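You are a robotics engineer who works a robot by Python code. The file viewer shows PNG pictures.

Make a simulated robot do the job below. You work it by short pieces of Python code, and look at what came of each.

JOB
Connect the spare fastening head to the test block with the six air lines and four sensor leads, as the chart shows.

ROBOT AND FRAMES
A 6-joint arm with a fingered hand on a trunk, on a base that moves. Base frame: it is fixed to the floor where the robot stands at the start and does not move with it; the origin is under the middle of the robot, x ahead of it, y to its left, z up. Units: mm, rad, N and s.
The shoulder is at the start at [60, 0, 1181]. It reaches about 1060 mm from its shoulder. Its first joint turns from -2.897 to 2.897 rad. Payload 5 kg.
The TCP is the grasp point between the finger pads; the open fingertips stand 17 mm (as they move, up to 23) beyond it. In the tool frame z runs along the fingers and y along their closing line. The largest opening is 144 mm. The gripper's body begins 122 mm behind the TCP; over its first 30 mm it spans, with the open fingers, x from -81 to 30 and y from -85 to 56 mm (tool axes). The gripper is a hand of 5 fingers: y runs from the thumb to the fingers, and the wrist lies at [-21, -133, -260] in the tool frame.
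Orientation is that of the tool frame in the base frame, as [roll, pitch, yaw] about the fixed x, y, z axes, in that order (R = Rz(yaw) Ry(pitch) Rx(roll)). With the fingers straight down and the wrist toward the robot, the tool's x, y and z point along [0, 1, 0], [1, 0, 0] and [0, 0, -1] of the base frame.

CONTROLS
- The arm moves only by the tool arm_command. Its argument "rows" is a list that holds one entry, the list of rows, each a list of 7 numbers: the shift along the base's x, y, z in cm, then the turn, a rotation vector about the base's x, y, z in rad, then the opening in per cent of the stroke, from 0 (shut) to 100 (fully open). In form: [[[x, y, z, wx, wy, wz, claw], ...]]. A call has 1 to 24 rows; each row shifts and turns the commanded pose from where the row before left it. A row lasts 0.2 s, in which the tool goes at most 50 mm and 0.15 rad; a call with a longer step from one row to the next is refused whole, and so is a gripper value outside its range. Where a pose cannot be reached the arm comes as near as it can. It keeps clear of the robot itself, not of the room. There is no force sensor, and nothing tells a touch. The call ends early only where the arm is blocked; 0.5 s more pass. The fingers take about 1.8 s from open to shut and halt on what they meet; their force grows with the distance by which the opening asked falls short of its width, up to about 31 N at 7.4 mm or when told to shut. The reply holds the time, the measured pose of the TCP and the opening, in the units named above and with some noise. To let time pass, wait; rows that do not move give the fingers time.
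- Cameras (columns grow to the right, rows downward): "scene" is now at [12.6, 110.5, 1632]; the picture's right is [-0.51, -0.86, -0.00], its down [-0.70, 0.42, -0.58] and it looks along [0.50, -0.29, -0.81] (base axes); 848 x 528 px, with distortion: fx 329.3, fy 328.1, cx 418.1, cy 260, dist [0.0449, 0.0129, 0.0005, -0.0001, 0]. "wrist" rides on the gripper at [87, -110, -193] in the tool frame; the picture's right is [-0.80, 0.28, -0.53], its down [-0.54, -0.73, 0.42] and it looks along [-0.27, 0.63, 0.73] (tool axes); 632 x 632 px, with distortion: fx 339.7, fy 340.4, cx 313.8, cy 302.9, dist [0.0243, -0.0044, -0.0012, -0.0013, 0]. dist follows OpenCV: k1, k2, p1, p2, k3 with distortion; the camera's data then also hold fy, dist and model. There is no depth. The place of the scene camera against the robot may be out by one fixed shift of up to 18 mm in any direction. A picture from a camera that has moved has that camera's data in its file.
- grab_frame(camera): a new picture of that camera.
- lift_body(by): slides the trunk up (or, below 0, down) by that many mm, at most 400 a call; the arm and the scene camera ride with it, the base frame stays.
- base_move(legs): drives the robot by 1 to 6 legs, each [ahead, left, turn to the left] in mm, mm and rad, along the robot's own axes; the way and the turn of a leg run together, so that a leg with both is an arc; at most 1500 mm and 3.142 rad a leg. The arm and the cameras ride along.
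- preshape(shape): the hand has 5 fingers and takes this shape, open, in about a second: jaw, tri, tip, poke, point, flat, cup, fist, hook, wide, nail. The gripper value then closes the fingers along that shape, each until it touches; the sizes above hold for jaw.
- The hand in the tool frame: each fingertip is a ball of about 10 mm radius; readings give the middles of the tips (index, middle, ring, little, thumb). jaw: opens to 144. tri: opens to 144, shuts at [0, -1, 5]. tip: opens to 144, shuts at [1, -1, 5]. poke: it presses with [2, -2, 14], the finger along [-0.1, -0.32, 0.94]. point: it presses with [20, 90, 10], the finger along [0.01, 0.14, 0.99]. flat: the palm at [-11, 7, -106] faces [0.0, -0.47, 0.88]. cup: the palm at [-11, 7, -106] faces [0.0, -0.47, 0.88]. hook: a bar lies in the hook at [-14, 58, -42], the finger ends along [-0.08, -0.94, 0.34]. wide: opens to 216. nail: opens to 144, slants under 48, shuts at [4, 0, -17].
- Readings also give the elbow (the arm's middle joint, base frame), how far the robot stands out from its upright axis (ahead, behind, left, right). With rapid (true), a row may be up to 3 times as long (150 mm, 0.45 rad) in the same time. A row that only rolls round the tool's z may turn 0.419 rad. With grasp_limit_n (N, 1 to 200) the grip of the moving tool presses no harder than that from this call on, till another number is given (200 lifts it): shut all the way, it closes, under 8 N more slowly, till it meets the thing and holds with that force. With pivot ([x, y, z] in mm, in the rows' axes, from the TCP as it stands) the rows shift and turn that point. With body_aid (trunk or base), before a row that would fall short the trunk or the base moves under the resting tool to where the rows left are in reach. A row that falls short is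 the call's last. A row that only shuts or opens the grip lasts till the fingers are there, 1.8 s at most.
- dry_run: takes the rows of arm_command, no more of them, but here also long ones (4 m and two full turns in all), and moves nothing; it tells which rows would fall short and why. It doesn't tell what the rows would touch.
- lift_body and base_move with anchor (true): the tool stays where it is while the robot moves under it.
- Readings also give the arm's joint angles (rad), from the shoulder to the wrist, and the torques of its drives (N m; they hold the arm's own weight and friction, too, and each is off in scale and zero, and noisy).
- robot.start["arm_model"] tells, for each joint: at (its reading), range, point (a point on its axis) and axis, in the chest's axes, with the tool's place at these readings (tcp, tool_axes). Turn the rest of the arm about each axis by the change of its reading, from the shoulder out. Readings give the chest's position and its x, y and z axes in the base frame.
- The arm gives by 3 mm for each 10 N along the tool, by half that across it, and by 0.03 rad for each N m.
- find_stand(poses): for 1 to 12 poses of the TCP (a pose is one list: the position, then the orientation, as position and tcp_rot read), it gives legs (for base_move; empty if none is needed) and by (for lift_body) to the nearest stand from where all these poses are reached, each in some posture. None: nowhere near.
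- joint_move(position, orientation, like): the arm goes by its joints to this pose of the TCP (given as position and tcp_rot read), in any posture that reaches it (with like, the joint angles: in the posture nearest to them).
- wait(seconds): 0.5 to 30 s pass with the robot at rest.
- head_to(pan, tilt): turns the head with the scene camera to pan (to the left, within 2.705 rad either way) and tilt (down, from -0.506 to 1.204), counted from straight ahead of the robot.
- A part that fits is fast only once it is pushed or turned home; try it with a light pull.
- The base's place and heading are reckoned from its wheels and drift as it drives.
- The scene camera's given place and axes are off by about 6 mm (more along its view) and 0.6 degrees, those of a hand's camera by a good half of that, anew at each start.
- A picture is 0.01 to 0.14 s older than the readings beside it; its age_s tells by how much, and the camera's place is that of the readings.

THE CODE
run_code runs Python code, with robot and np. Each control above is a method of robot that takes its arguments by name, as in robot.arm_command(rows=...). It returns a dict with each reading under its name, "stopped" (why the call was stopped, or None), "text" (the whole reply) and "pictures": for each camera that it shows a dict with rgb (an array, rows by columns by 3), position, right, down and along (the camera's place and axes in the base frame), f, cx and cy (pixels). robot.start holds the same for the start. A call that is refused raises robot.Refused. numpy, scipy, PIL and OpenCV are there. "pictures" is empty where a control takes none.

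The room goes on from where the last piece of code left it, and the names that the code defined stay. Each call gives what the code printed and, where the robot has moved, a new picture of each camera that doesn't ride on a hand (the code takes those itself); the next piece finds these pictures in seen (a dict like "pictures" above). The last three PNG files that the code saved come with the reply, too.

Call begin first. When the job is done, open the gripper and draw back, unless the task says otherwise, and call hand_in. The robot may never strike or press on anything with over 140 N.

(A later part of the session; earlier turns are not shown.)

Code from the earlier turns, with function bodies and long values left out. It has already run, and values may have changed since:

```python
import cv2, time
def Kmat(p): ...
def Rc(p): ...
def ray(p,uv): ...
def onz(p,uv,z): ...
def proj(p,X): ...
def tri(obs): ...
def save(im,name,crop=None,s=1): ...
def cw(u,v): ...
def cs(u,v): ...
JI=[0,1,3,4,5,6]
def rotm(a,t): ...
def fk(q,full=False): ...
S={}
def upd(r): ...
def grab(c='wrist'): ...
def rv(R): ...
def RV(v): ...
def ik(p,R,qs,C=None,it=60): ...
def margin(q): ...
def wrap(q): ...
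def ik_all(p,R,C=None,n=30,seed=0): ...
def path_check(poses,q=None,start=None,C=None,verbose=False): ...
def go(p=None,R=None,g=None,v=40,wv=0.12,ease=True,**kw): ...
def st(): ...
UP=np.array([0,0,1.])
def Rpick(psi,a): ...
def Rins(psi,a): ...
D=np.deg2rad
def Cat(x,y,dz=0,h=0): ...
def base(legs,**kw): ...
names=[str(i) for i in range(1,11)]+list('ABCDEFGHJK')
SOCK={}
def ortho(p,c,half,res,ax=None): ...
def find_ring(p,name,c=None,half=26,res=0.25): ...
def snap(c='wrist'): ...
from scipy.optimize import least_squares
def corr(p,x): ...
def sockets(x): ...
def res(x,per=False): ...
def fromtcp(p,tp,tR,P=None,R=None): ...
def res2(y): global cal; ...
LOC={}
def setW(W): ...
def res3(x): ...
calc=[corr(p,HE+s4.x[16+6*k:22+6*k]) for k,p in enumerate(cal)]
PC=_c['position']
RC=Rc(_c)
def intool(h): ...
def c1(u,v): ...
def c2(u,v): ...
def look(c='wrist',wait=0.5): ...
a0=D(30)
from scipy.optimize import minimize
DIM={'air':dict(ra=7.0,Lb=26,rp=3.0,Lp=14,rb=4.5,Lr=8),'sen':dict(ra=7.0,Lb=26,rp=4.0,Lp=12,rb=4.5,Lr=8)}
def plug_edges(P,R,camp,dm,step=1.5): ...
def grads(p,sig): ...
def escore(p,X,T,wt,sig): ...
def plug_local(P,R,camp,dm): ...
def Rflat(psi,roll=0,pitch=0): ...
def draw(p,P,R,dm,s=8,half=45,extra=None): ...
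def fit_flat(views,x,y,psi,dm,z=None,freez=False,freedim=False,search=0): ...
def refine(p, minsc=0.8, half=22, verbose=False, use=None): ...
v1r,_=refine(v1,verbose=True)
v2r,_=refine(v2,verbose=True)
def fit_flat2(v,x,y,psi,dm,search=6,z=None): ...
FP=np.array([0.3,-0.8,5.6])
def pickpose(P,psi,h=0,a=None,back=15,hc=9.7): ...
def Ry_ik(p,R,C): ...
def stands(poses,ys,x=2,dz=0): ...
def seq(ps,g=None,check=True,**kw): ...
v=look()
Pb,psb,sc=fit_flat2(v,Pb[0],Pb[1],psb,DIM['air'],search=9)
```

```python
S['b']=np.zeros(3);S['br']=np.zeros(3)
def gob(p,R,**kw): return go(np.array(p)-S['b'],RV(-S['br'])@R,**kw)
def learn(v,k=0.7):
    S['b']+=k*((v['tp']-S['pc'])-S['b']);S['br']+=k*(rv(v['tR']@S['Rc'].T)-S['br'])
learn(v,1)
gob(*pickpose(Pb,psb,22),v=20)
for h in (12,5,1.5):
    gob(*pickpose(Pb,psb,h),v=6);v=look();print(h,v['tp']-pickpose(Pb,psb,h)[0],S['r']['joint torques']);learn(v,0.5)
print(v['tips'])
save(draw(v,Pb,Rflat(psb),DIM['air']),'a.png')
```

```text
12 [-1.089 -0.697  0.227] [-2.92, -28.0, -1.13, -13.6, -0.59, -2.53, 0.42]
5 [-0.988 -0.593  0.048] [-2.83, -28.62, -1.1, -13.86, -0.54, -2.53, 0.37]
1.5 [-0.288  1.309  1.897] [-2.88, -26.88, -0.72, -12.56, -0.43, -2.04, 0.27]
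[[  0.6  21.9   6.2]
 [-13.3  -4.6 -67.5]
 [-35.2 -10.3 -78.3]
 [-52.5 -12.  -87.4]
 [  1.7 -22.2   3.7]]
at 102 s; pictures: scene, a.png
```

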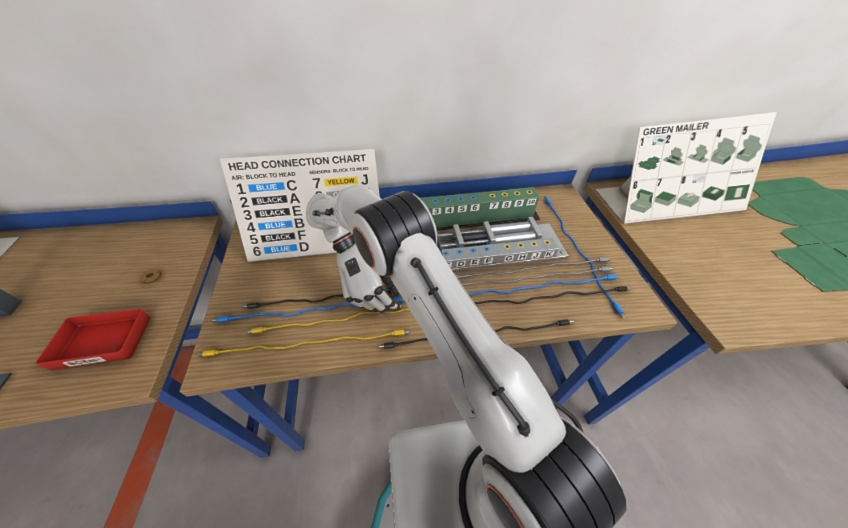

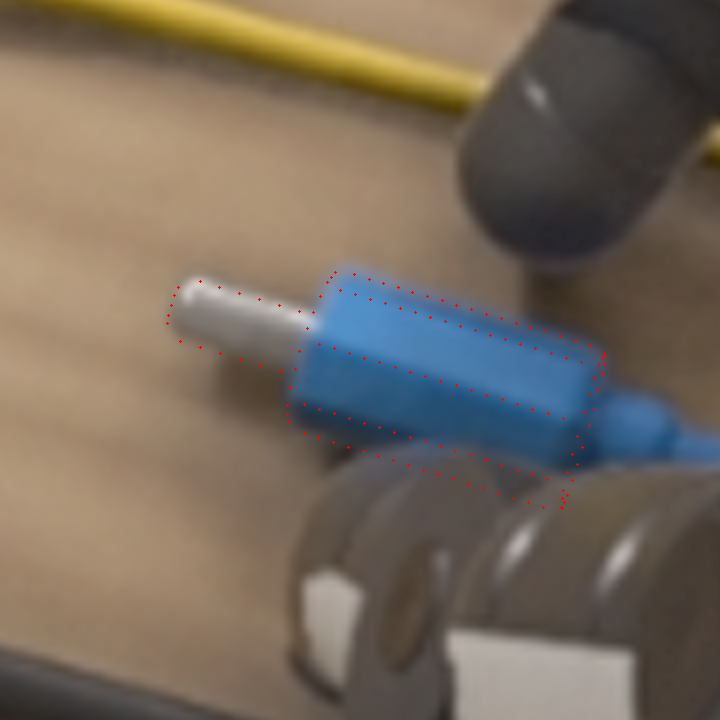

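```python
def tq(n=3):
    t=[]
    for i in range(n): upd(robot.wait(seconds=0.5));t.append(S['r']['joint torques'])
    return np.mean(t,0)
def wrench_fit(dt,F_only=False):
    T,pts,axs=fk(S['q'],True);C=S['C'];pts=pts@C[:3,:3].T+C[:3,3];axs=axs@C[:3,:3].T;c=S['p']+S['R']@FP
    J=np.vstack([np.cross(axs,c-pts).T/1000,axs.T]);w=1/np.array([.2,.3,.2,.05,.05,.03])
    A=-(J.T[:,:3] if F_only else J.T)
    return np.linalg.lstsq(A*w[:,None],dt[JI]*w,rcond=None)[0]
S['b'][2]-=0.95
gob(*pickpose(Pb,psb,12),v=6);gob(*pickpose(Pb,psb,7),v=6);t0_=tq();print(t0_,S['r']['fingertips'][0],S['r']['fingertips'][4])
for h in (5,3.5,2,0.5,-1):
    gob(*pickpose(Pb,psb,h),v=6);t=tq(2);v=look(wait=0);print(h,v['tp']-pickpose(Pb,psb,h)[0],t-t0_,wrench_fit(t-t0_),wrench_fit(t-t0_,True),v['tips'][0],v['tips'][4])
save(draw(v,Pb,Rflat(psb),DIM['air']),'a.png')
```

```text
[ -2.83  -28.21   -0.84  -14.     -0.55   -2.573   0.43 ] [0.6, 21.9, 6.2] [-0.1, -22.4, 3.4]
5 [ 0.287 -0.734  1.072] [-0.48   0.105 -0.2    0.23  -0.005 -0.032 -0.005] [ 1.113 -0.255 -0.019  0.072  0.209 -0.209] [ 0.27  -0.019 -0.133] [ 0.6 21.9  6.2] [ -0.1 -22.4   3.4]
3.5 [ 0.958 -0.292  1.171] [-0.205  0.115  0.08   0.145 -0.03  -0.037 -0.01 ] [ 0.504 -0.053  0.081  0.048  0.086 -0.113] [0.119 0.112 0.002] [ 0.6 21.9  6.2] [ -0.1 -22.4   3.4]
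2 [ 0.129 -0.398  0.692] [ 0.11   0.58   0.145  0.95   0.     0.193 -0.035] [ 4.152  2.191  0.721 -0.544  1.087 -0.395] [0.355 0.604 1.886] [ 0.6 21.9  6.2] [ -0.1 -22.4   3.4]
0.5 [-0.795 -0.017  2.076] [ 0.015  1.275  0.06   0.35   0.01   0.558 -0.17 ] [ 0.792  0.748  3.193 -0.253  0.57  -0.239] [-1.234  0.018  3.74 ] [ 0.8 22.   6.7] [  1.3 -23.3   4.7]
-1 [ 0.828 -0.354  3.565] [ 0.115  3.68  -0.045  1.065  0.505  1.333 -0.335] [ 0.35   0.472  8.089 -0.27   0.415 -0.062] [-0.969 -0.366  8.64 ] [ 1.  21.8  4.5] [ -0.5 -23.3   3.8]
at 113 s; pictures: scene, a.png
```

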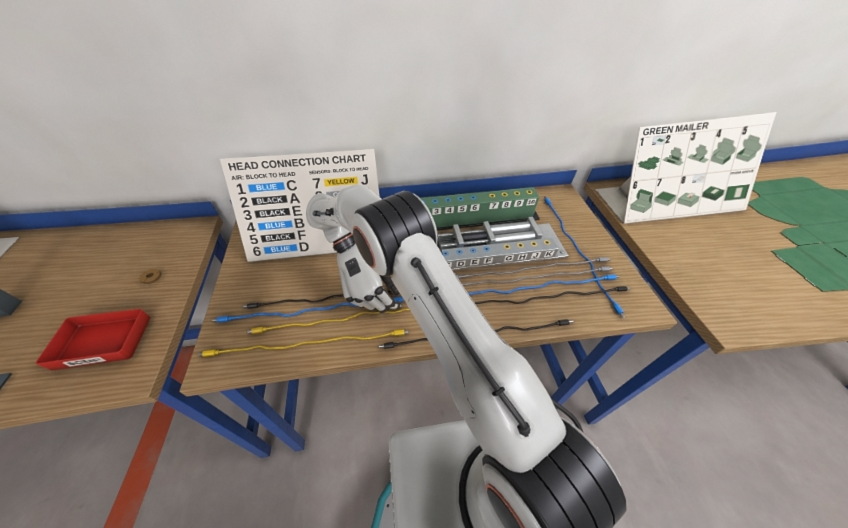

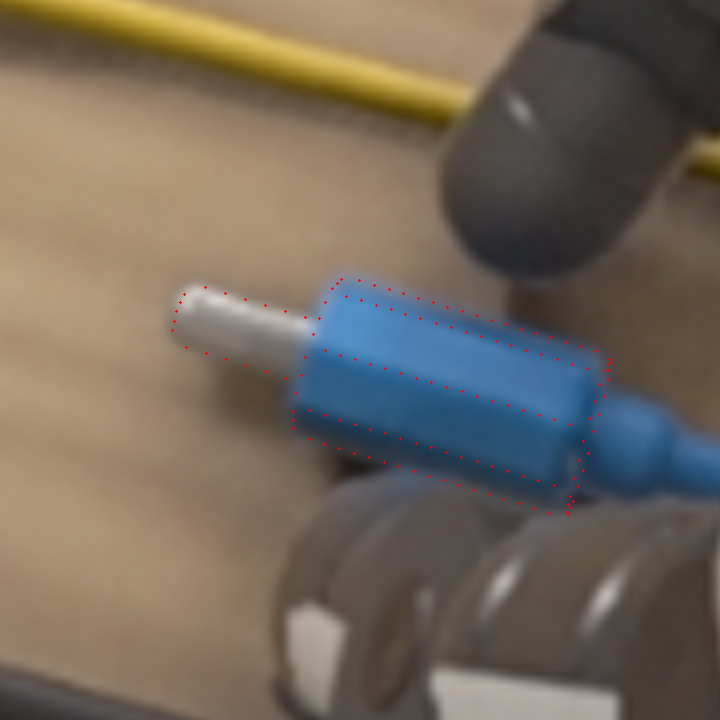

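```python
gob(*pickpose(Pb,psb,1.3),v=6)
go(g=0);v=look();print(v['width'],v['tips'][0],v['tips'][4],wrench_fit(tq(2)-t0_,True))
P2,ps2,_,sc=fit_flat([v],Pb[0],Pb[1],psb,DIM['air']);print(P2-Pb,np.rad2deg(ps2-psb),sc)
def rel(v,P,R): return v['tR'].T@(P-v['tp']),v['tR'].T@R
Ph,Rh=rel(v,P2,Rflat(ps2));print(Ph,Rh[:,0])
i1=draw(v,P2,Rflat(ps2),DIM['air'])
gob(*pickpose(Pb,psb,25),v=6);v2=look();print(v2['width'],v2['tips'][0],v2['tips'][4])
i2=draw(v2,v2['tp']+v2['tR']@Ph,v2['tR']@Rh,DIM['air'])
save(np.hstack([i1,i2]),'a.png')
```

```text
3.3 [ 0.9 13.2  5.3] [  0.9 -15.2   5.2] [0.175 0.208 3.688]
[ 0.794 -0.17   0.   ] 0.2570547565052885 87.97185421900683
[10.623 -1.025 18.003] [ 0.865 -0.002  0.502]
0.1 [1.7 6.4 4.8] [-2.  -6.   3.1]
at 119 s; pictures: scene, a.png
```

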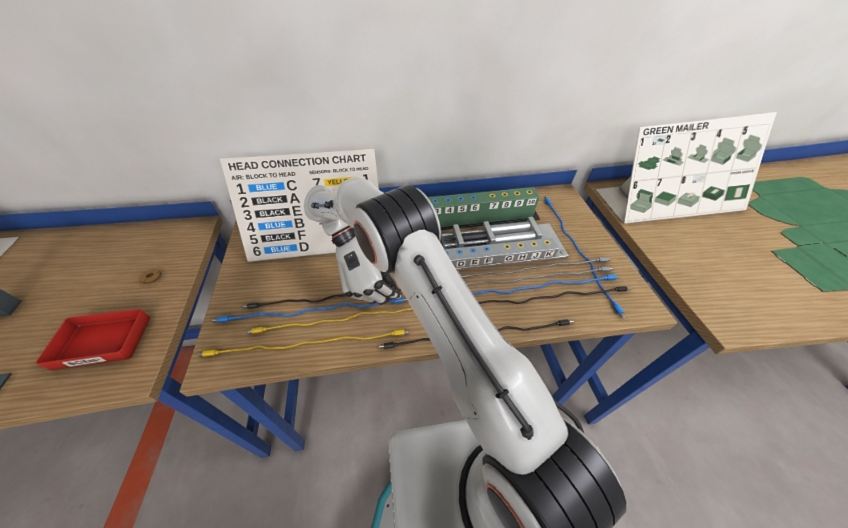

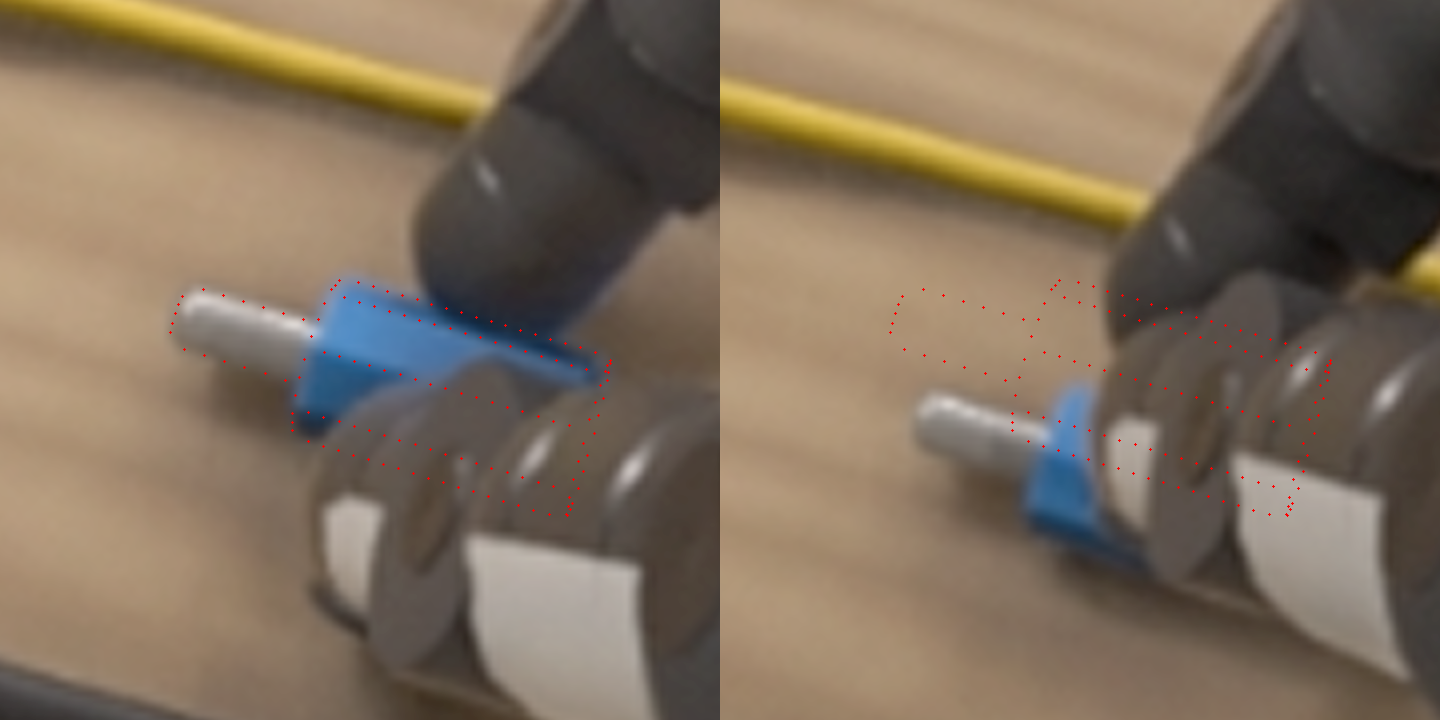

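```python
go(g=15)
Pb=P2.copy();psb=ps2
gob(*pickpose(Pb,psb,8),v=6);t0_=tq(2)
gob(*pickpose(Pb,psb,-0.5),v=4);v=look();print('down',v['tp']-pickpose(Pb,psb,0)[0],v['tips'][0],v['tips'][4],wrench_fit(tq(1)-t0_,True))
go(g=0,grasp_limit_n=6);v=look();print(v['width'],v['tp']-pickpose(Pb,psb,0)[0],v['tips'][0],v['tips'][4],wrench_fit(tq(1)-t0_,True))
P2,ps2,_,sc=fit_flat([v],Pb[0],Pb[1],psb,DIM['air']);print(P2-Pb,np.rad2deg(ps2-psb),sc)
Ph,Rh=rel(v,P2,Rflat(ps2));print(Ph,Rh[:,0])
i1=draw(v,P2,Rflat(ps2),DIM['air'])
gob(*pickpose(Pb,psb,20),v=5);v2=look();print(v2['width'],v2['tips'][0],v2['tips'][4])
i2=draw(v2,v2['tp']+v2['tR']@Ph,v2['tR']@Rh,DIM['air'])
save(np.hstack([i1,i2]),'a.png')
```

```text
down [-0.184  1.278  2.296] [ 1.  20.4  6. ] [  0.8 -20.8   4.6] [-0.827  0.233  8.044]
7.1 [1.193 0.933 2.737] [ 1.9 11.4  6.3] [  1.7 -18.3   4. ] [1.591 0.965 7.373]
[ 3.796 -0.477  0.   ] 1.164578793135241 91.20781118833699
[11.718 -3.271 18.64 ] [ 0.865 -0.014  0.502]
0.0 [2.4 6.1 6.2] [-0.3 -9.6  4.3]
at 129 s; pictures: scene, a.png
```

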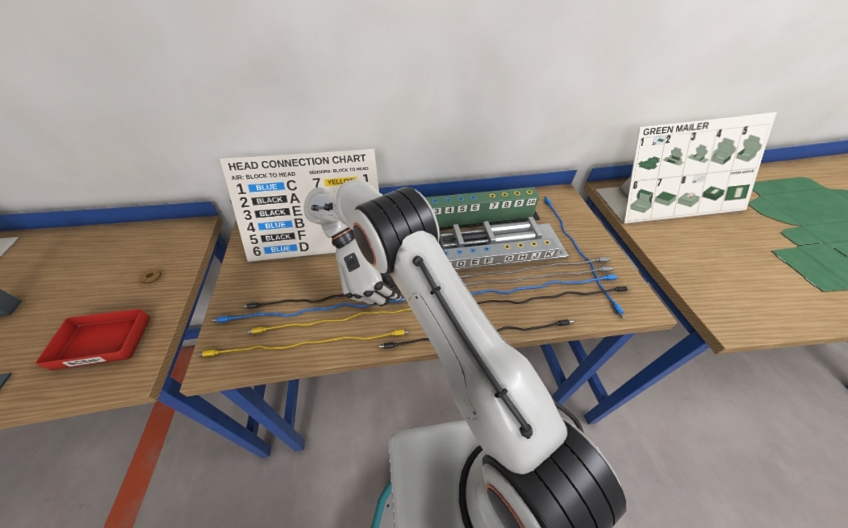

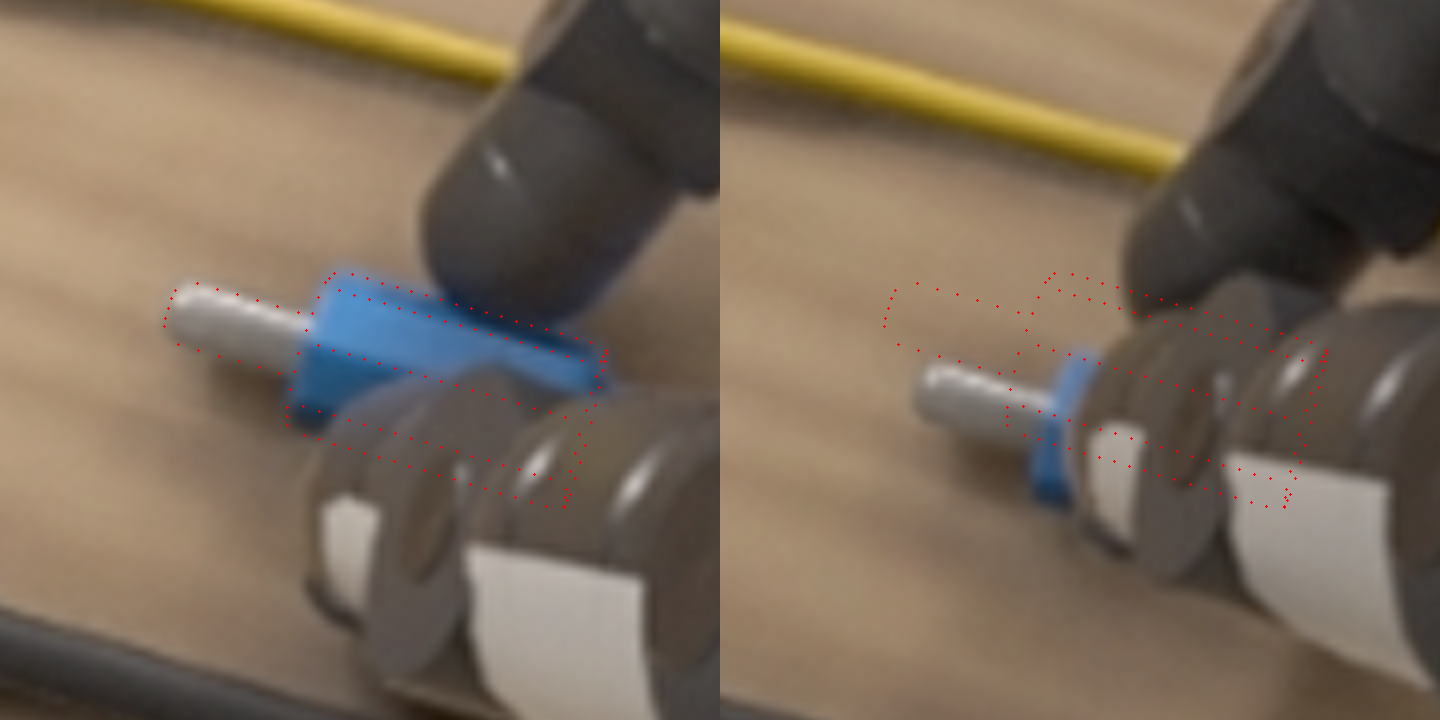

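```python
gob(*pickpose(Pb,psb,70,back=50),v=20)
upd(robot.preshape(shape='nail'))
go(g=17,grasp_limit_n=5);v=look();print(v['width'],v['tips'])
FP=np.array([3.6,-0.8,-16.5]);a0=D(15)
gob(*pickpose(Pb,psb,35,back=60),v=20);v=look();learn(v)
Pb,psb,sc=fit_flat2(v,P2[0],P2[1],ps2,DIM['air'],search=3);print(Pb,np.rad2deg(psb),sc)
i0=draw(v,Pb,Rflat(psb),DIM['air'])
gob(*pickpose(Pb,psb,25),v=15);gob(*pickpose(Pb,psb,14),v=6);v=look();learn(v,0.5);t0_=tq(2)
for h in (10,7,5,3,1,-1,-3):
    gob(*pickpose(Pb,psb,h),v=6);t=tq(1);v=look(wait=0);F=wrench_fit(t-t0_,True);print(h,v['tp']-pickpose(Pb,psb,h)[0],F,v['tips'][0],v['tips'][4])
    if F[2]>2.5: break
save(np.hstack([i0,draw(v,Pb,Rflat(psb),DIM['air'])]),'a.png');save(v,'w.png')
```

```text
24.9 [[  2.9  22.3 -16.1]
 [-12.   -5.  -67.1]
 [-35.1 -11.1 -77.5]
 [-50.4 -10.5 -88.4]
 [  2.3 -24.  -17.9]]
[ 548.388 -153.881  867.3  ] -88.80700166481552 122.21608264994977
10 [-0.879  0.048 -0.627] [0.003 0.215 0.417] [  3.   22.  -16.4] [  2.3 -23.3 -17.7]
7 [-0.081  0.308 -0.216] [ 0.228 -0.089 -0.372] [  3.   22.  -16.4] [  2.3 -23.3 -17.7]
5 [ 0.167  0.126 -0.372] [ 0.283  0.009 -0.241] [  3.   22.  -16.4] [  2.3 -23.3 -17.7]
3 [ 0.128 -0.206 -0.151] [ 0.339  0.369 -0.309] [  3.   22.  -16.4] [  2.3 -23.3 -17.7]
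1 [-0.122 -0.134  0.184] [0.633 0.061 3.357] [  4.1  22.5 -15.4] [  2.3 -23.3 -17.7]
at 145 s; pictures: scene, a.png, w.png
```

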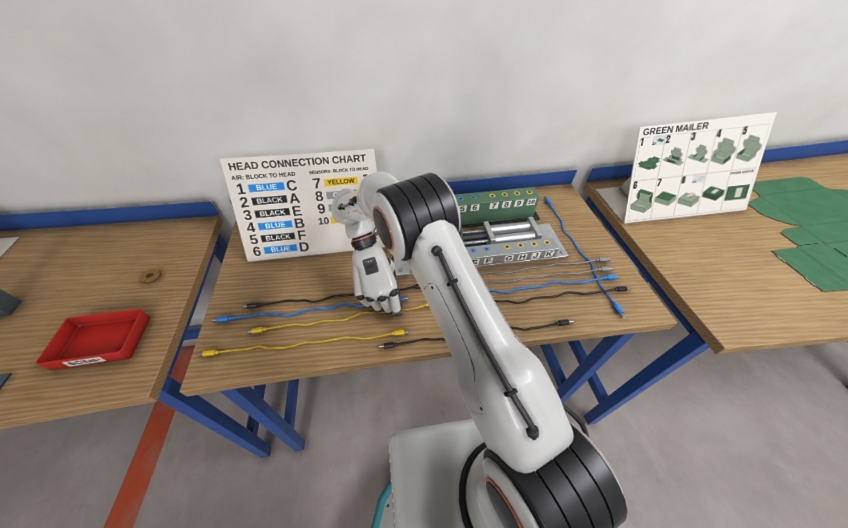

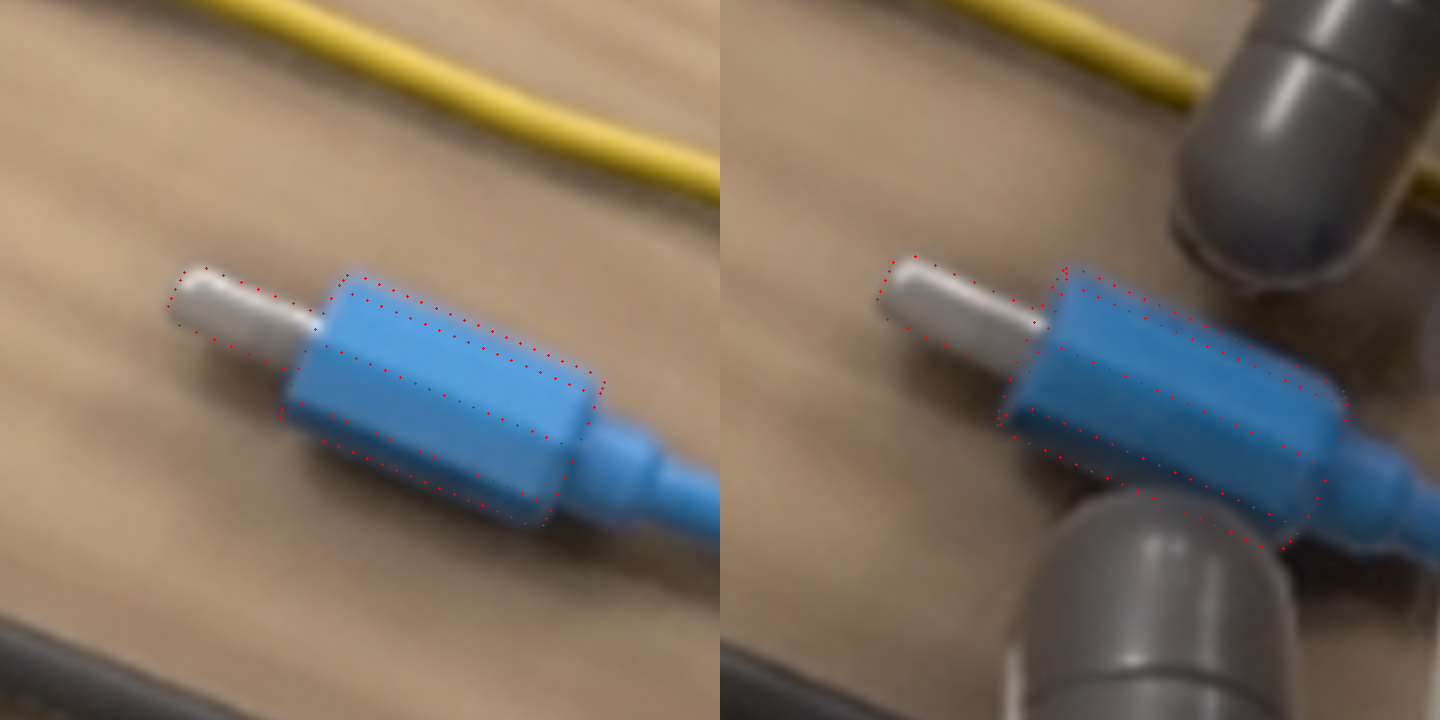

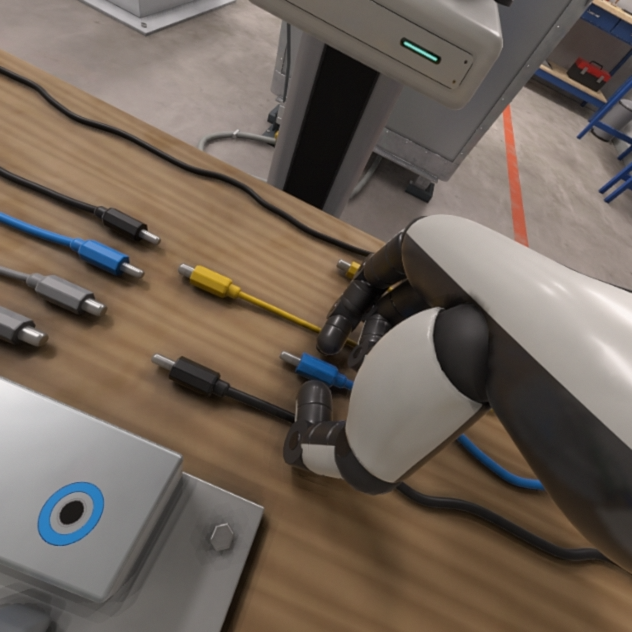

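```python
gob(*pickpose(Pb,psb,0.3),v=6);print(wrench_fit(tq(1)-t0_,True))
go(g=0,grasp_limit_n=5);v=look();print(v['width'],v['tp']-pickpose(Pb,psb,0)[0],v['tips'][0],v['tips'][4],wrench_fit(tq(1)-t0_,True))
P2,ps2,_,sc=fit_flat([v],Pb[0],Pb[1],psb,DIM['air']);print(P2-Pb,np.rad2deg(ps2-psb),sc)
Ph,Rh=rel(v,P2,Rflat(ps2));print(Ph,Rh[:,0])
i1=draw(v,P2,Rflat(ps2),DIM['air'])
gob(*pickpose(Pb,psb,24),v=8);v2=look();print(v2['width'],v2['tips'][0],v2['tips'][4])
i2=draw(v2,v2['tp']+v2['tR']@Ph,v2['tR']@Rh,DIM['air'])
save(np.hstack([i1,i2]),'a.png')
```

```text
[-0.124 -0.019  2.94 ]
7.5 [0.951 0.4   0.59 ] [  5.5  11.7 -15.7] [  4.1 -18.6 -17.9] [2.718 0.448 3.4  ]
[3.679 0.646 0.   ] 0.9162926127603352 112.94331347876293
[17.017 -3.629 -9.376] [ 0.966 -0.016  0.258]
7.5 [  5.5  11.7 -15.7] [  2.7 -17.7 -18.4]
at 151 s; pictures: scene, a.png
```

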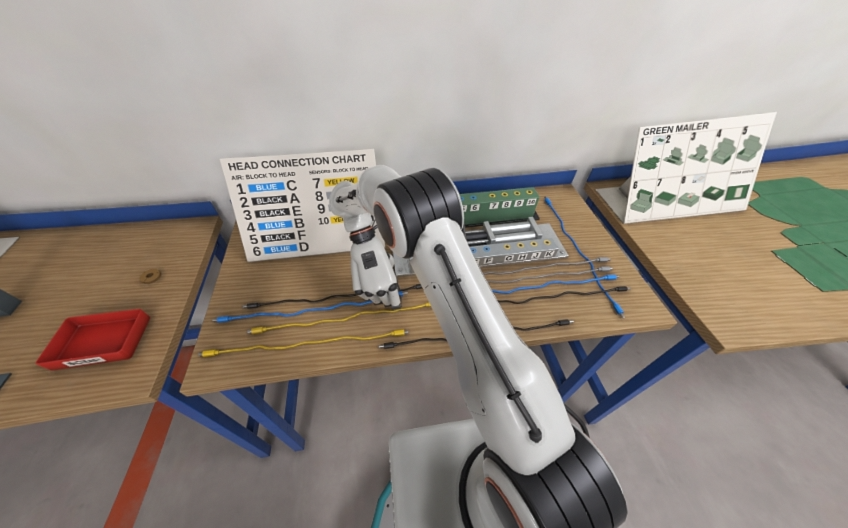

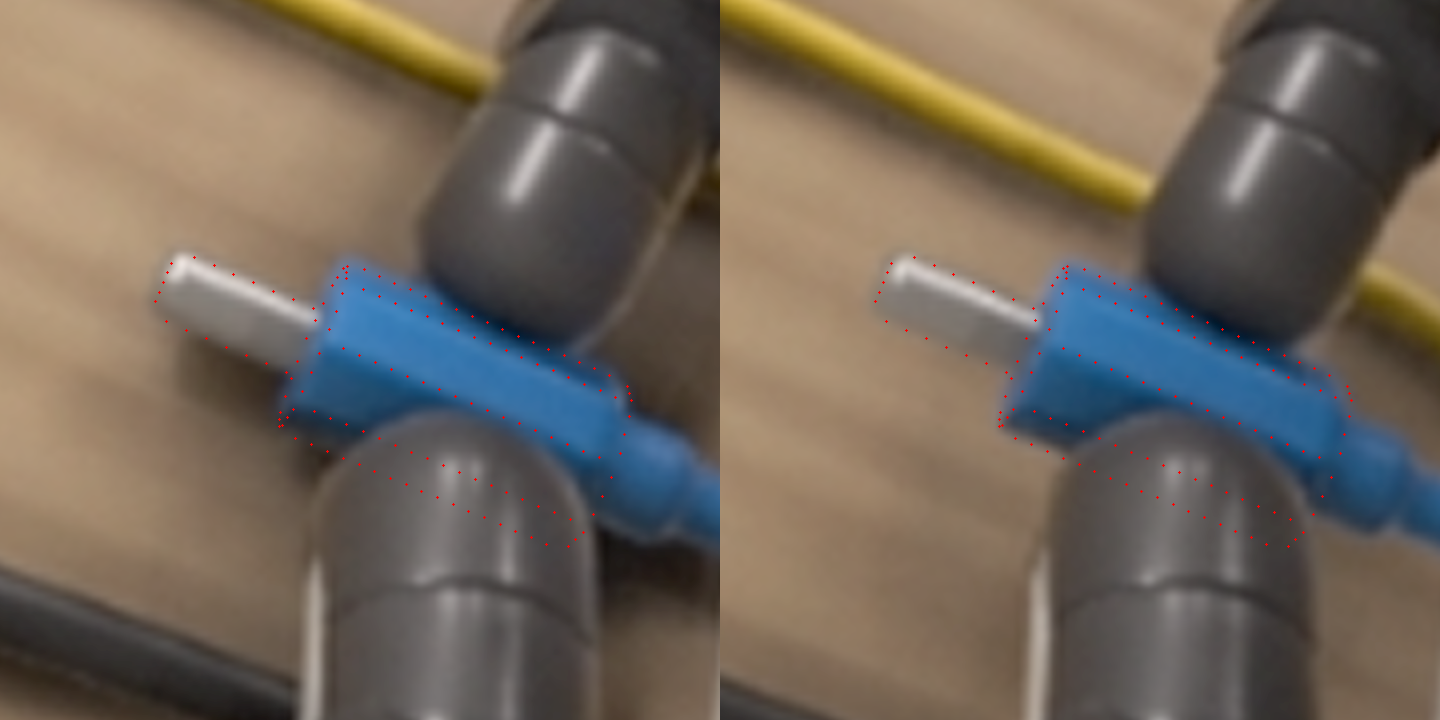

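```python
def toolcam(v):
    q=dict(v);q['position']=PC.copy();q['right'],q['down'],q['along']=RC.T;return q
def unocc(c,X,tips):
    # drop points behind the thumb's last link
    th=np.array(tips[4]);d=np.array([0,-0.93,-0.37]);keep=np.ones(len(X),bool)
    U=X-c['position'];L=np.linalg.norm(U,axis=1);U/=L[:,None]
    for t in (0,6,12,20,30):
        w=th+t*d-c['position'];al=U@w;keep&=np.sqrt(np.maximum(w@w-al**2,0))>10.8
    return keep
def fit_hand(v,Ph,Rh,dm,sd=(3,0.7,0.7,0.09,0.2,0.02),wide=False,back=14):
    c=toolcam(v);sd=np.array(sd);piv=Ph-back*Rh[:,0];sc_=np.array([1,1,1,1/8,1/20,1/20])
    def pose(t):
        t=t*sc_;R=Rh@RV(t[3:]);return piv+Rh@t[:3]+back*R[:,0],R
    th=np.zeros(6)
    def mk(th,sig):
        P,R=pose(th);X,T,w=plug_edges(P,R,c['position'],dm,step=1.0);k=unocc(c,X,v['tips']);Xl,Tl,w=(X[k]-P)@R,T[k]@R,w[k]
        def f(t):
            P,R=pose(t);return -escore(c,Xl@R.T+P,Tl@R.T,w,sig)+0.5*np.sum((t*sc_/sd)**2)
        return f
    if wide:
        f=mk(th,1.0);cand=[np.array([s,y,0,0,p*20,0]) for s in np.arange(-6,6.1,1) for y in (-2,-1,0,1,2) for p in np.arange(-0.5,0.51,0.07)]
        th=min(cand,key=f)
    for sig in (1.0,0.6,0.6):
        f=mk(th,sig);o=minimize(f,th,method='Nelder-Mead',options=dict(initial_simplex=np.vstack([th,th+np.eye(6)*0.7]),xatol=0.02,fatol=0.01,maxfev=1200));th=o.x
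    P,R=pose(th);t=th*sc_;t[3:]=np.rad2deg(t[3:])
    return P,R,t,-o.fun
dm=DIM['air'];ims=[]
for N in (5,10,16,24):
    go(g=0,grasp_limit_n=N);v=look();P,R,t,sc=fit_hand(v,Ph,Rh,dm)
    print(N,v['width'],v['tips'][0],v['tips'][4],t,round(sc,1),'tip',P+dm['Lp']*R[:,0]);ims.append(draw(toolcam(v),P,R,dm,s=6,half=36))
    if v['width']<1 and np.linalg.norm(v['tips'][0]-v['tips'][4])<22: break
save(np.hstack(ims),'a.png')
```

```text
5 7.5 [  5.5  11.7 -15.7] [  2.7 -17.7 -18.4] [-0.046 -0.175 -0.23   0.4    2.48  -0.867] 158.1 tip [29.627 -3.248 -4.535]
10 6.5 [  5.3  10.6 -16.1] [  3.5 -17.  -18. ] [-0.038  0.087 -0.334 -6.818  3.145 -0.587] 140.2 tip [29.513 -3.548 -4.149]
16 4.2 [  5.1  10.8 -15.4] [  2.8 -15.6 -17.5] [ 0.322  0.111 -0.591  7.071  4.405 -0.928] 143.7 tip [29.585 -3.628 -3.195]
24 3.4 [  4.5  10.6 -14.7] [  2.5 -16.  -17.9] [ 0.184  0.223 -0.569  8.328  2.375 -1.167] 142.7 tip [29.76  -3.584 -4.163]
at 155 s; pictures: scene, a.png
```

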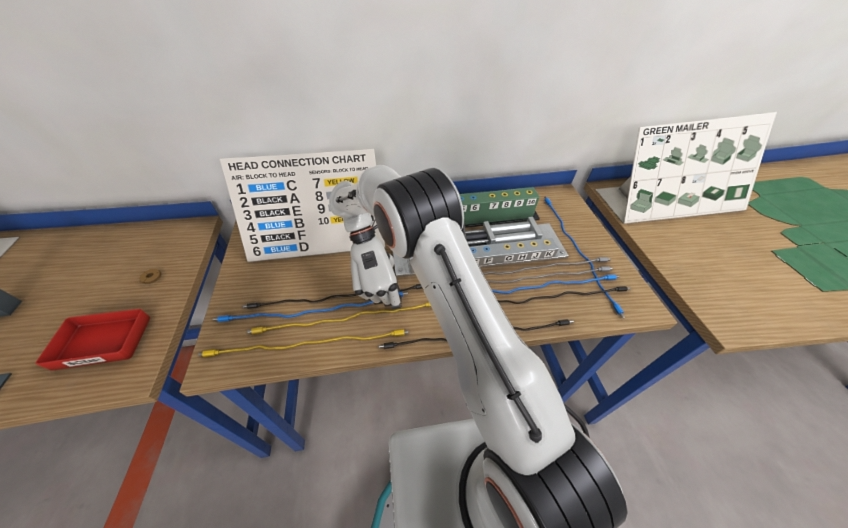

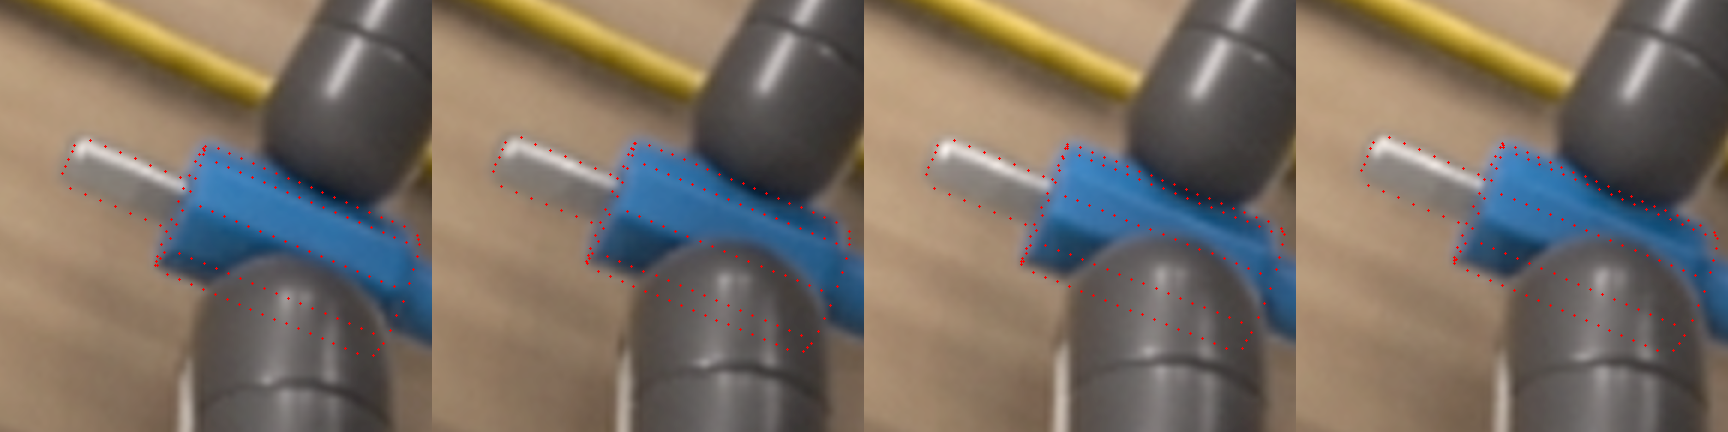

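```python
W0=S['W'].copy()
def Wp(l,W=None):
    W=S['W'] if W is None else W
    return W[:3]+np.array(l)@RV([0,0,W[3]]).T
def faceax(W=None):
    W=S['W'] if W is None else W
    return (RV([0,0,W[3]])@np.array([0,-1.,0]),np.array([0,0,-1.]))
for nm,views,l0 in [('C',[v1r,calc[7]],LOC['C']),('H',[calc[6],calc[1]],LOC['H']),('3',[v1r,calc[10]],LOC['3']),('8',[v1r,calc[9]],LOC['8'])]:
    ds=np.arange(15,30,0.25);sc=[]
    for d in ds:
        a,b=[ortho(v,Wp(l0+[-d,0,-20]),17,0.4,faceax())[0].astype(np.float32).mean(2) for v in views];sc.append(np.corrcoef(a.ravel(),b.ravel())[0,1])
    print(nm,ds[np.argmax(sc)],max(sc))
ims=[]
for v,l,d in [(v1r,LOC['F'],23),(calc[6],LOC['F'],23),(calc[7],LOC['F'],23),(calc[8],LOC['F'],23),(v1r,LOC['6'],23),(calc[9],LOC['6'],23),(calc[10],LOC['6'],23)]:
    ims.append(ortho(v,Wp(l+[-d,0,-22]),(240,24),0.33,faceax())[0])
save(np.vstack(ims),'a.png')
print('plate top',tri([(v1r,(250,214)),(calc[10],(0,0))][:1]*1+[(v2r,(406,234))])[0] if 0 else '')
def Rplug(Rh,psi):
    # tool orientation that puts the held plug's axis straight down, fingers heading psi
    d=Rh[:,0];e=np.array([0,0,1.])-d*d[2];e/=np.linalg.norm(e)
    A=np.array([d,np.cross(e,d),e]).T;E=np.array([np.cos(psi),np.sin(psi),0]);B=np.array([-UP,np.cross(E,-UP),E]).T
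    return B@A.T
def inspose(name,h,psi=0,dxy=(0,0)):
    R=Rplug(S['Rh'],psi);tip=S['Ph']+S['dm']['Lp']*S['Rh'][:,0]
    return SOCK[name]+[dxy[0],dxy[1],h]-R@tip,R
S['Ph'],S['Rh'],S['dm']=P,R,dm
ps=[(np.array([550,-170,990.]),Rpick(D(255),a0)),(np.array([570,-240,1020.]),RV([0,D(-35),0])@Rpick(D(205),a0)),inspose('C',90),inspose('C',50),inspose('C',-13)]
print(path_check(ps,verbose=True));print([p+R@PC for p,R in ps])
```

```text
C 29.75 0.955281663811863
H 29.75 0.6310725868629895
3 29.75 0.9834480474982443
8 29.75 0.9239570154149319
plate top 
[-0.232  0.785  0.     1.294 -2.278 -2.166  1.32 ] 0.58 78.2 0.0
[ 0.112  0.251  0.     1.957 -2.233 -1.157  0.93 ] 0.61 117.3 0.0
[ 0.403  0.455  0.     2.243 -0.831 -1.35  -0.578] 0.32 116.5 0.0
[ 0.403  0.565  0.     2.22  -0.78  -1.39  -0.653] 0.35 118.5 0.0
[ 0.403  0.745  0.     2.161 -0.715 -1.452 -0.749] 0.4 121.4 0.0
{'q': array([ 0.403,  0.745,  0.   ,  2.161, -0.715, -1.452, -0.749]), 'margin': np.float64(0.32), 'smin': np.float64(78.2), 'err': np.float64(0.0), 'jump': np.float64(0.17)}
[array([ 650.618, -234.656, 1205.449]), array([ 458.831, -358.638, 1205.173]), array([ 459.251, -409.292, 1001.001]), array([ 459.251, -409.292,  961.001]), array([ 459.251, -409.292,  898.001])]
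at 155 s; pictures: a.png
```

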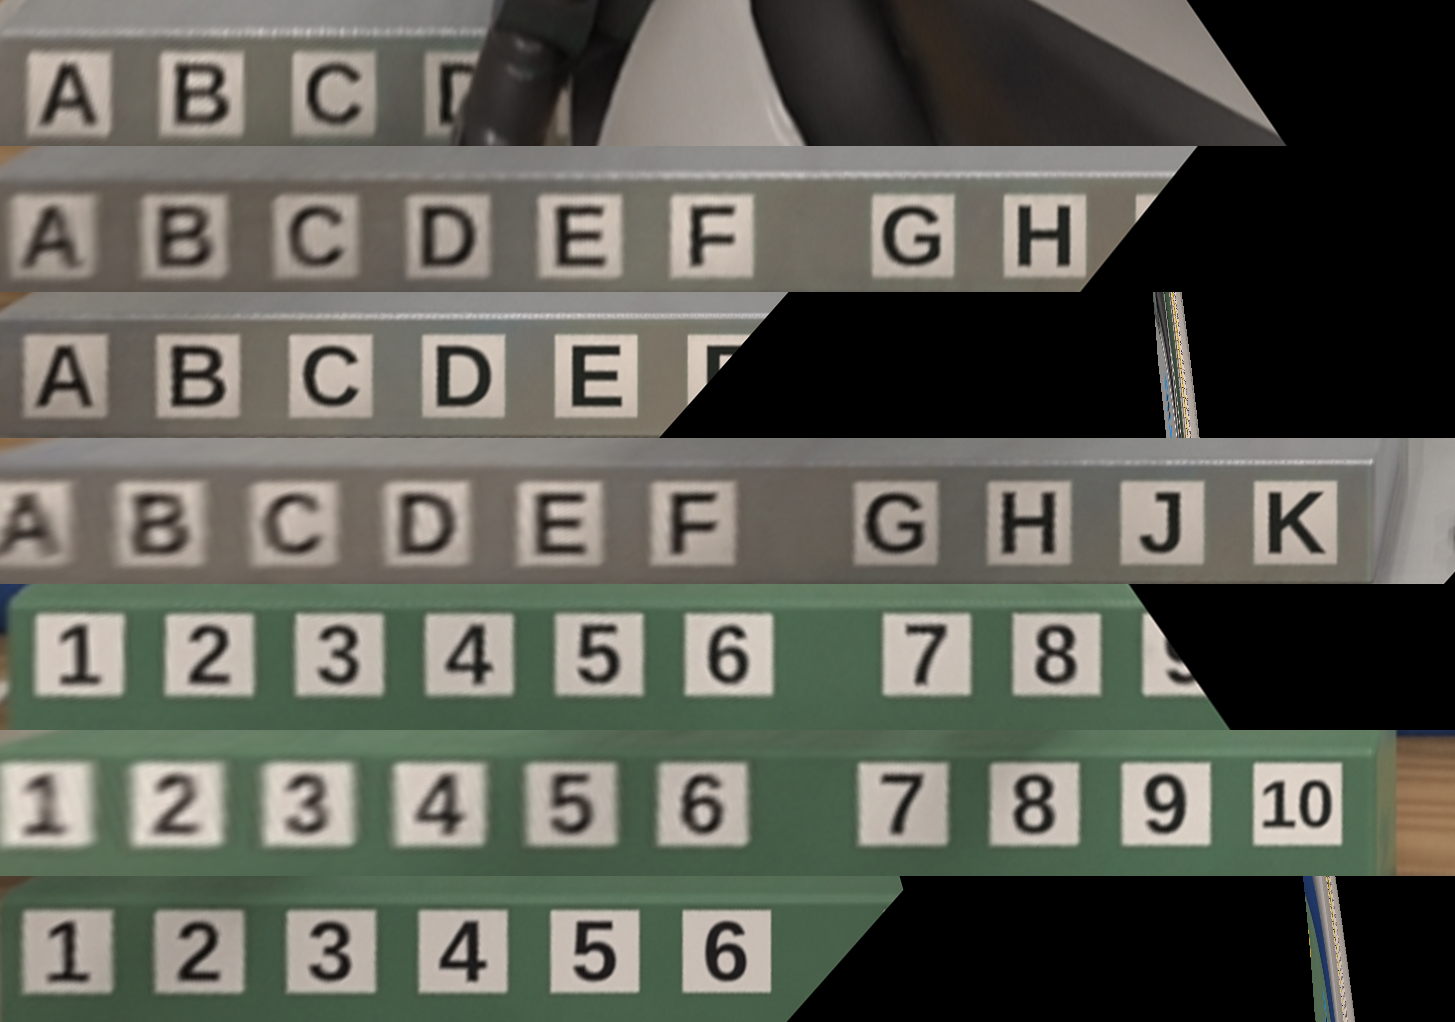

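```python
best={'A':calc[7],'B':calc[7],'C':calc[7],'D':calc[7],'E':calc[7],'F':calc[6],'G':calc[6],'H':calc[8],'J':calc[8],'K':calc[8]}
best.update({n:calc[10] for n in '123456'});best.update({n:calc[9] for n in ['7','8','9','10']})
LAB={n:LOC[n]+[-30.3,0,-19 if n.isalpha() else -18] for n in names};LRES=0.33
TPL={n:ortho(best[n],Wp(LAB[n]),15.84,LRES,faceax())[0].astype(np.float32).mean(2) for n in names}
def find_label(p,n,srch=8):
    c=Wp(LAB[n]);d=c-p['position'];H,Wd=p['rgb'].shape[:2]
    if d@p['along']<50 or d[0]/np.linalg.norm(d)<0.4: return None
    cs_=proj(p,[c+[0,a,b] for a in(-16,16) for b in(-16,16)])
    if cs_.min()<2 or cs_[:,0].max()>Wd-3 or cs_[:,1].max()>H-3: return None
    k=int(srch/LRES);im,X=ortho(p,c,15.84+k*LRES,LRES,faceax());m=cv2.matchTemplate(im.astype(np.float32).mean(2),TPL[n],cv2.TM_CCOEFF_NORMED)
    i,j=np.unravel_index(m.argmax(),m.shape)
    if i in(0,m.shape[0]-1) or j in(0,m.shape[1]-1): return None
    di=0.5*(m[i-1,j]-m[i+1,j])/(m[i-1,j]-2*m[i,j]+m[i+1,j]);dj=0.5*(m[i,j-1]-m[i,j+1])/(m[i,j-1]-2*m[i,j]+m[i,j+1])
    ex,ey=faceax();P=c+ex*(j+dj-k)*LRES+ey*(i+di-k)*LRES
    return proj(p,P),P,m[i,j]
print(TPL['A'].shape)
allv=calc+[v1r,v2r]
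LO={}
for n in names:
    oo=[(p,f[0]) for p in allv for f in [find_label(p,n)] if f and f[2]>0.9]
    X,e=tri(oo);l=(X-S['W'][:3])@RV([0,0,S['W'][3]]);print(n,len(oo),l-LAB[n],np.abs(np.array(e)).max());LO[n]=l
save(np.vstack([np.hstack([TPL[n] for n in names[:10]]),np.hstack([TPL[n] for n in names[10:]])]).astype(np.uint8),'a.png')
```

```text
(97, 97)
1 14 [-0.125 -0.117  0.101] 0.2
2 13 [-0.14  -0.084  0.121] 0.2
3 14 [-0.136 -0.052  0.093] 0.2
4 14 [-0.137 -0.024  0.081] 0.2
5 12 [-0.147  0.023  0.091] 0.2
6 12 [-0.146  0.052  0.085] 0.1
7 10 [-0.136 -0.161  0.083] 0.1
8 8 [-0.078 -0.041  0.077] 0.1
9 6 [-0.106 -0.036  0.08 ] 0.1
10 4 [-0.011  0.001  0.05 ] 0.2
A 4 [-0.045 -0.095  0.005] 0.1
B 4 [-0.017 -0.064 -0.027] 0.1
C 4 [-0.092 -0.113  0.072] 0.1
D 4 [-0.261 -0.124  0.147] 0.2
E 5 [-0.206 -0.084  0.106] 0.3
F 6 [-0.136 -0.02   0.151] 0.3
G 3 [-0.147  0.011  0.061] 0.2
H 2 [-0.173 -0.221  0.247] 0.1
J 2 [-0.14  -0.113  0.168] 0.0
K 2 [-0.101 -0.053  0.123] 0.0
at 155 s; pictures: a.png
```

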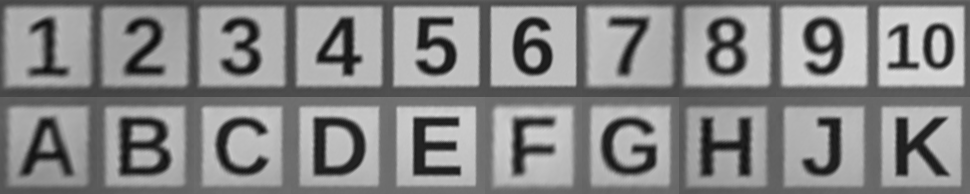

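```python
LAB=LO
def locate(v,srch=8,verbose=True,rings=True):
    oo=[]
    for n in names:
        f=find_label(v,n,srch)
        if f and f[2]>0.88: oo.append((n,Wp(LAB[n]),f[0]))
        d=SOCK[n]-v['position']
        if rings and -d[2]/np.linalg.norm(d)>0.25:
            f=find_ring(v,n,half=14+srch)
            if f and f[2]>0.85: oo.append(('r'+n,SOCK[n],f[0]))
    if len(oo)<2:
        print('locate: too few',[o[0] for o in oo]);return None
    tp,tR=v['tp'],v['tR']
    def mk(e):
        q=dict(v);q['tR']=RV(e[3:])@tR;q['tp']=tp+e[:3];q['position']=q['tp']+q['tR']@PC;q['right'],q['down'],q['along']=(q['tR']@RC).T;return q
    sd=np.array([srch/3,srch/3,.7,.002,.002,.002+srch*.0005])
    for it in range(3):
        X=np.array([o[1] for o in oo]);U=np.array([o[2] for o in oo])
        s=least_squares(lambda e:np.r_[(proj(mk(e),X)-U).ravel()/0.15,e/sd],np.zeros(6),x_scale=[1,1,1,.003,.003,.003],loss='soft_l1',f_scale=2)
        r=np.abs(s.fun[:-6]).reshape(-1,2).max(1)*0.15
        if r.max()<0.8 or len(oo)<=2: break
        oo=[o for o,a in zip(oo,r) if a<max(0.8,r.max()*0.7)]
    if verbose: print(' loc',' '.join(o[0] for o in oo),s.x*[1,1,1,1e3,1e3,1e3],'res %.2f'%r.max())
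    return mk(s.x)
def updW(v,vv,k=1.0):
    yaw=rv(v['tR']@vv['tR'].T)[2]*k;W=S['W'].copy()
    tpv=vv['tp']+k*(v['tp']-vv['tp'])
    W[:2]=(tpv+RV([0,0,yaw])@(W[:3]-vv['tp']))[:2];W[3]+=yaw;setW(W)
def upright(v,center=None,half=(200,130),s=1.0,f=None):
    # the wrist picture turned so that the room's up is up, looking at center
    c=v['tp']+v['tR']@FP if center is None else np.array(center);z=c-v['position'];z/=np.linalg.norm(z);x=np.cross(z,UP);x/=np.linalg.norm(x);y=np.cross(z,x)
    f=340*s;a,b=np.meshgrid(np.arange(-half[0]*s,half[0]*s),np.arange(-half[1]*s,half[1]*s))
    X=v['position']+200*(z+a[...,None]/f*x+b[...,None]/f*y);uv=proj(v,X.reshape(-1,3)).reshape(*a.shape,2).astype(np.float32)
    im=cv2.remap(v['rgb'],uv[...,0],uv[...,1],cv2.INTER_CUBIC)
    def pr(P):
        d=np.atleast_2d(P)-v['position'];return np.c_[d@x/(d@z)*f+half[0]*s,d@y/(d@z)*f+half[1]*s]
    return np.ascontiguousarray(im),pr
seq(ps[:1],v=20,wv=0.08);v=look();print(v['width']);seq(ps[1:3],v=20,wv=0.08)
v=look();print(v['width'],v['tips'][0],v['tips'][4]);vv=locate(v,12)
P,R,t,sc=fit_hand(v,Ph,Rh,dm,sd=(3,0.7,0.7,0.3,0.2,0.02),wide=True);print(t,sc,P+dm['Lp']*R[:,0])
save(draw(toolcam(v),P,R,dm),'a.png');save(upright(v,s=2,half=(260,200))[0],'w.png')
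```

```text
3.4
3.1 [  4.8  10.4 -15. ] [  4.1 -16.1 -15.8]
 loc 1 2 3 4 5 6 A rA B rB C rC rD rE [ 0.032 -1.747 -0.346  0.54  -0.569 -0.671] res 0.06
[ 1.096 -0.106 -0.725 17.3    2.975 -2.205] 183.7886947262148 [30.485 -2.913 -3.411]
at 167 s; pictures: scene, a.png, w.png
```

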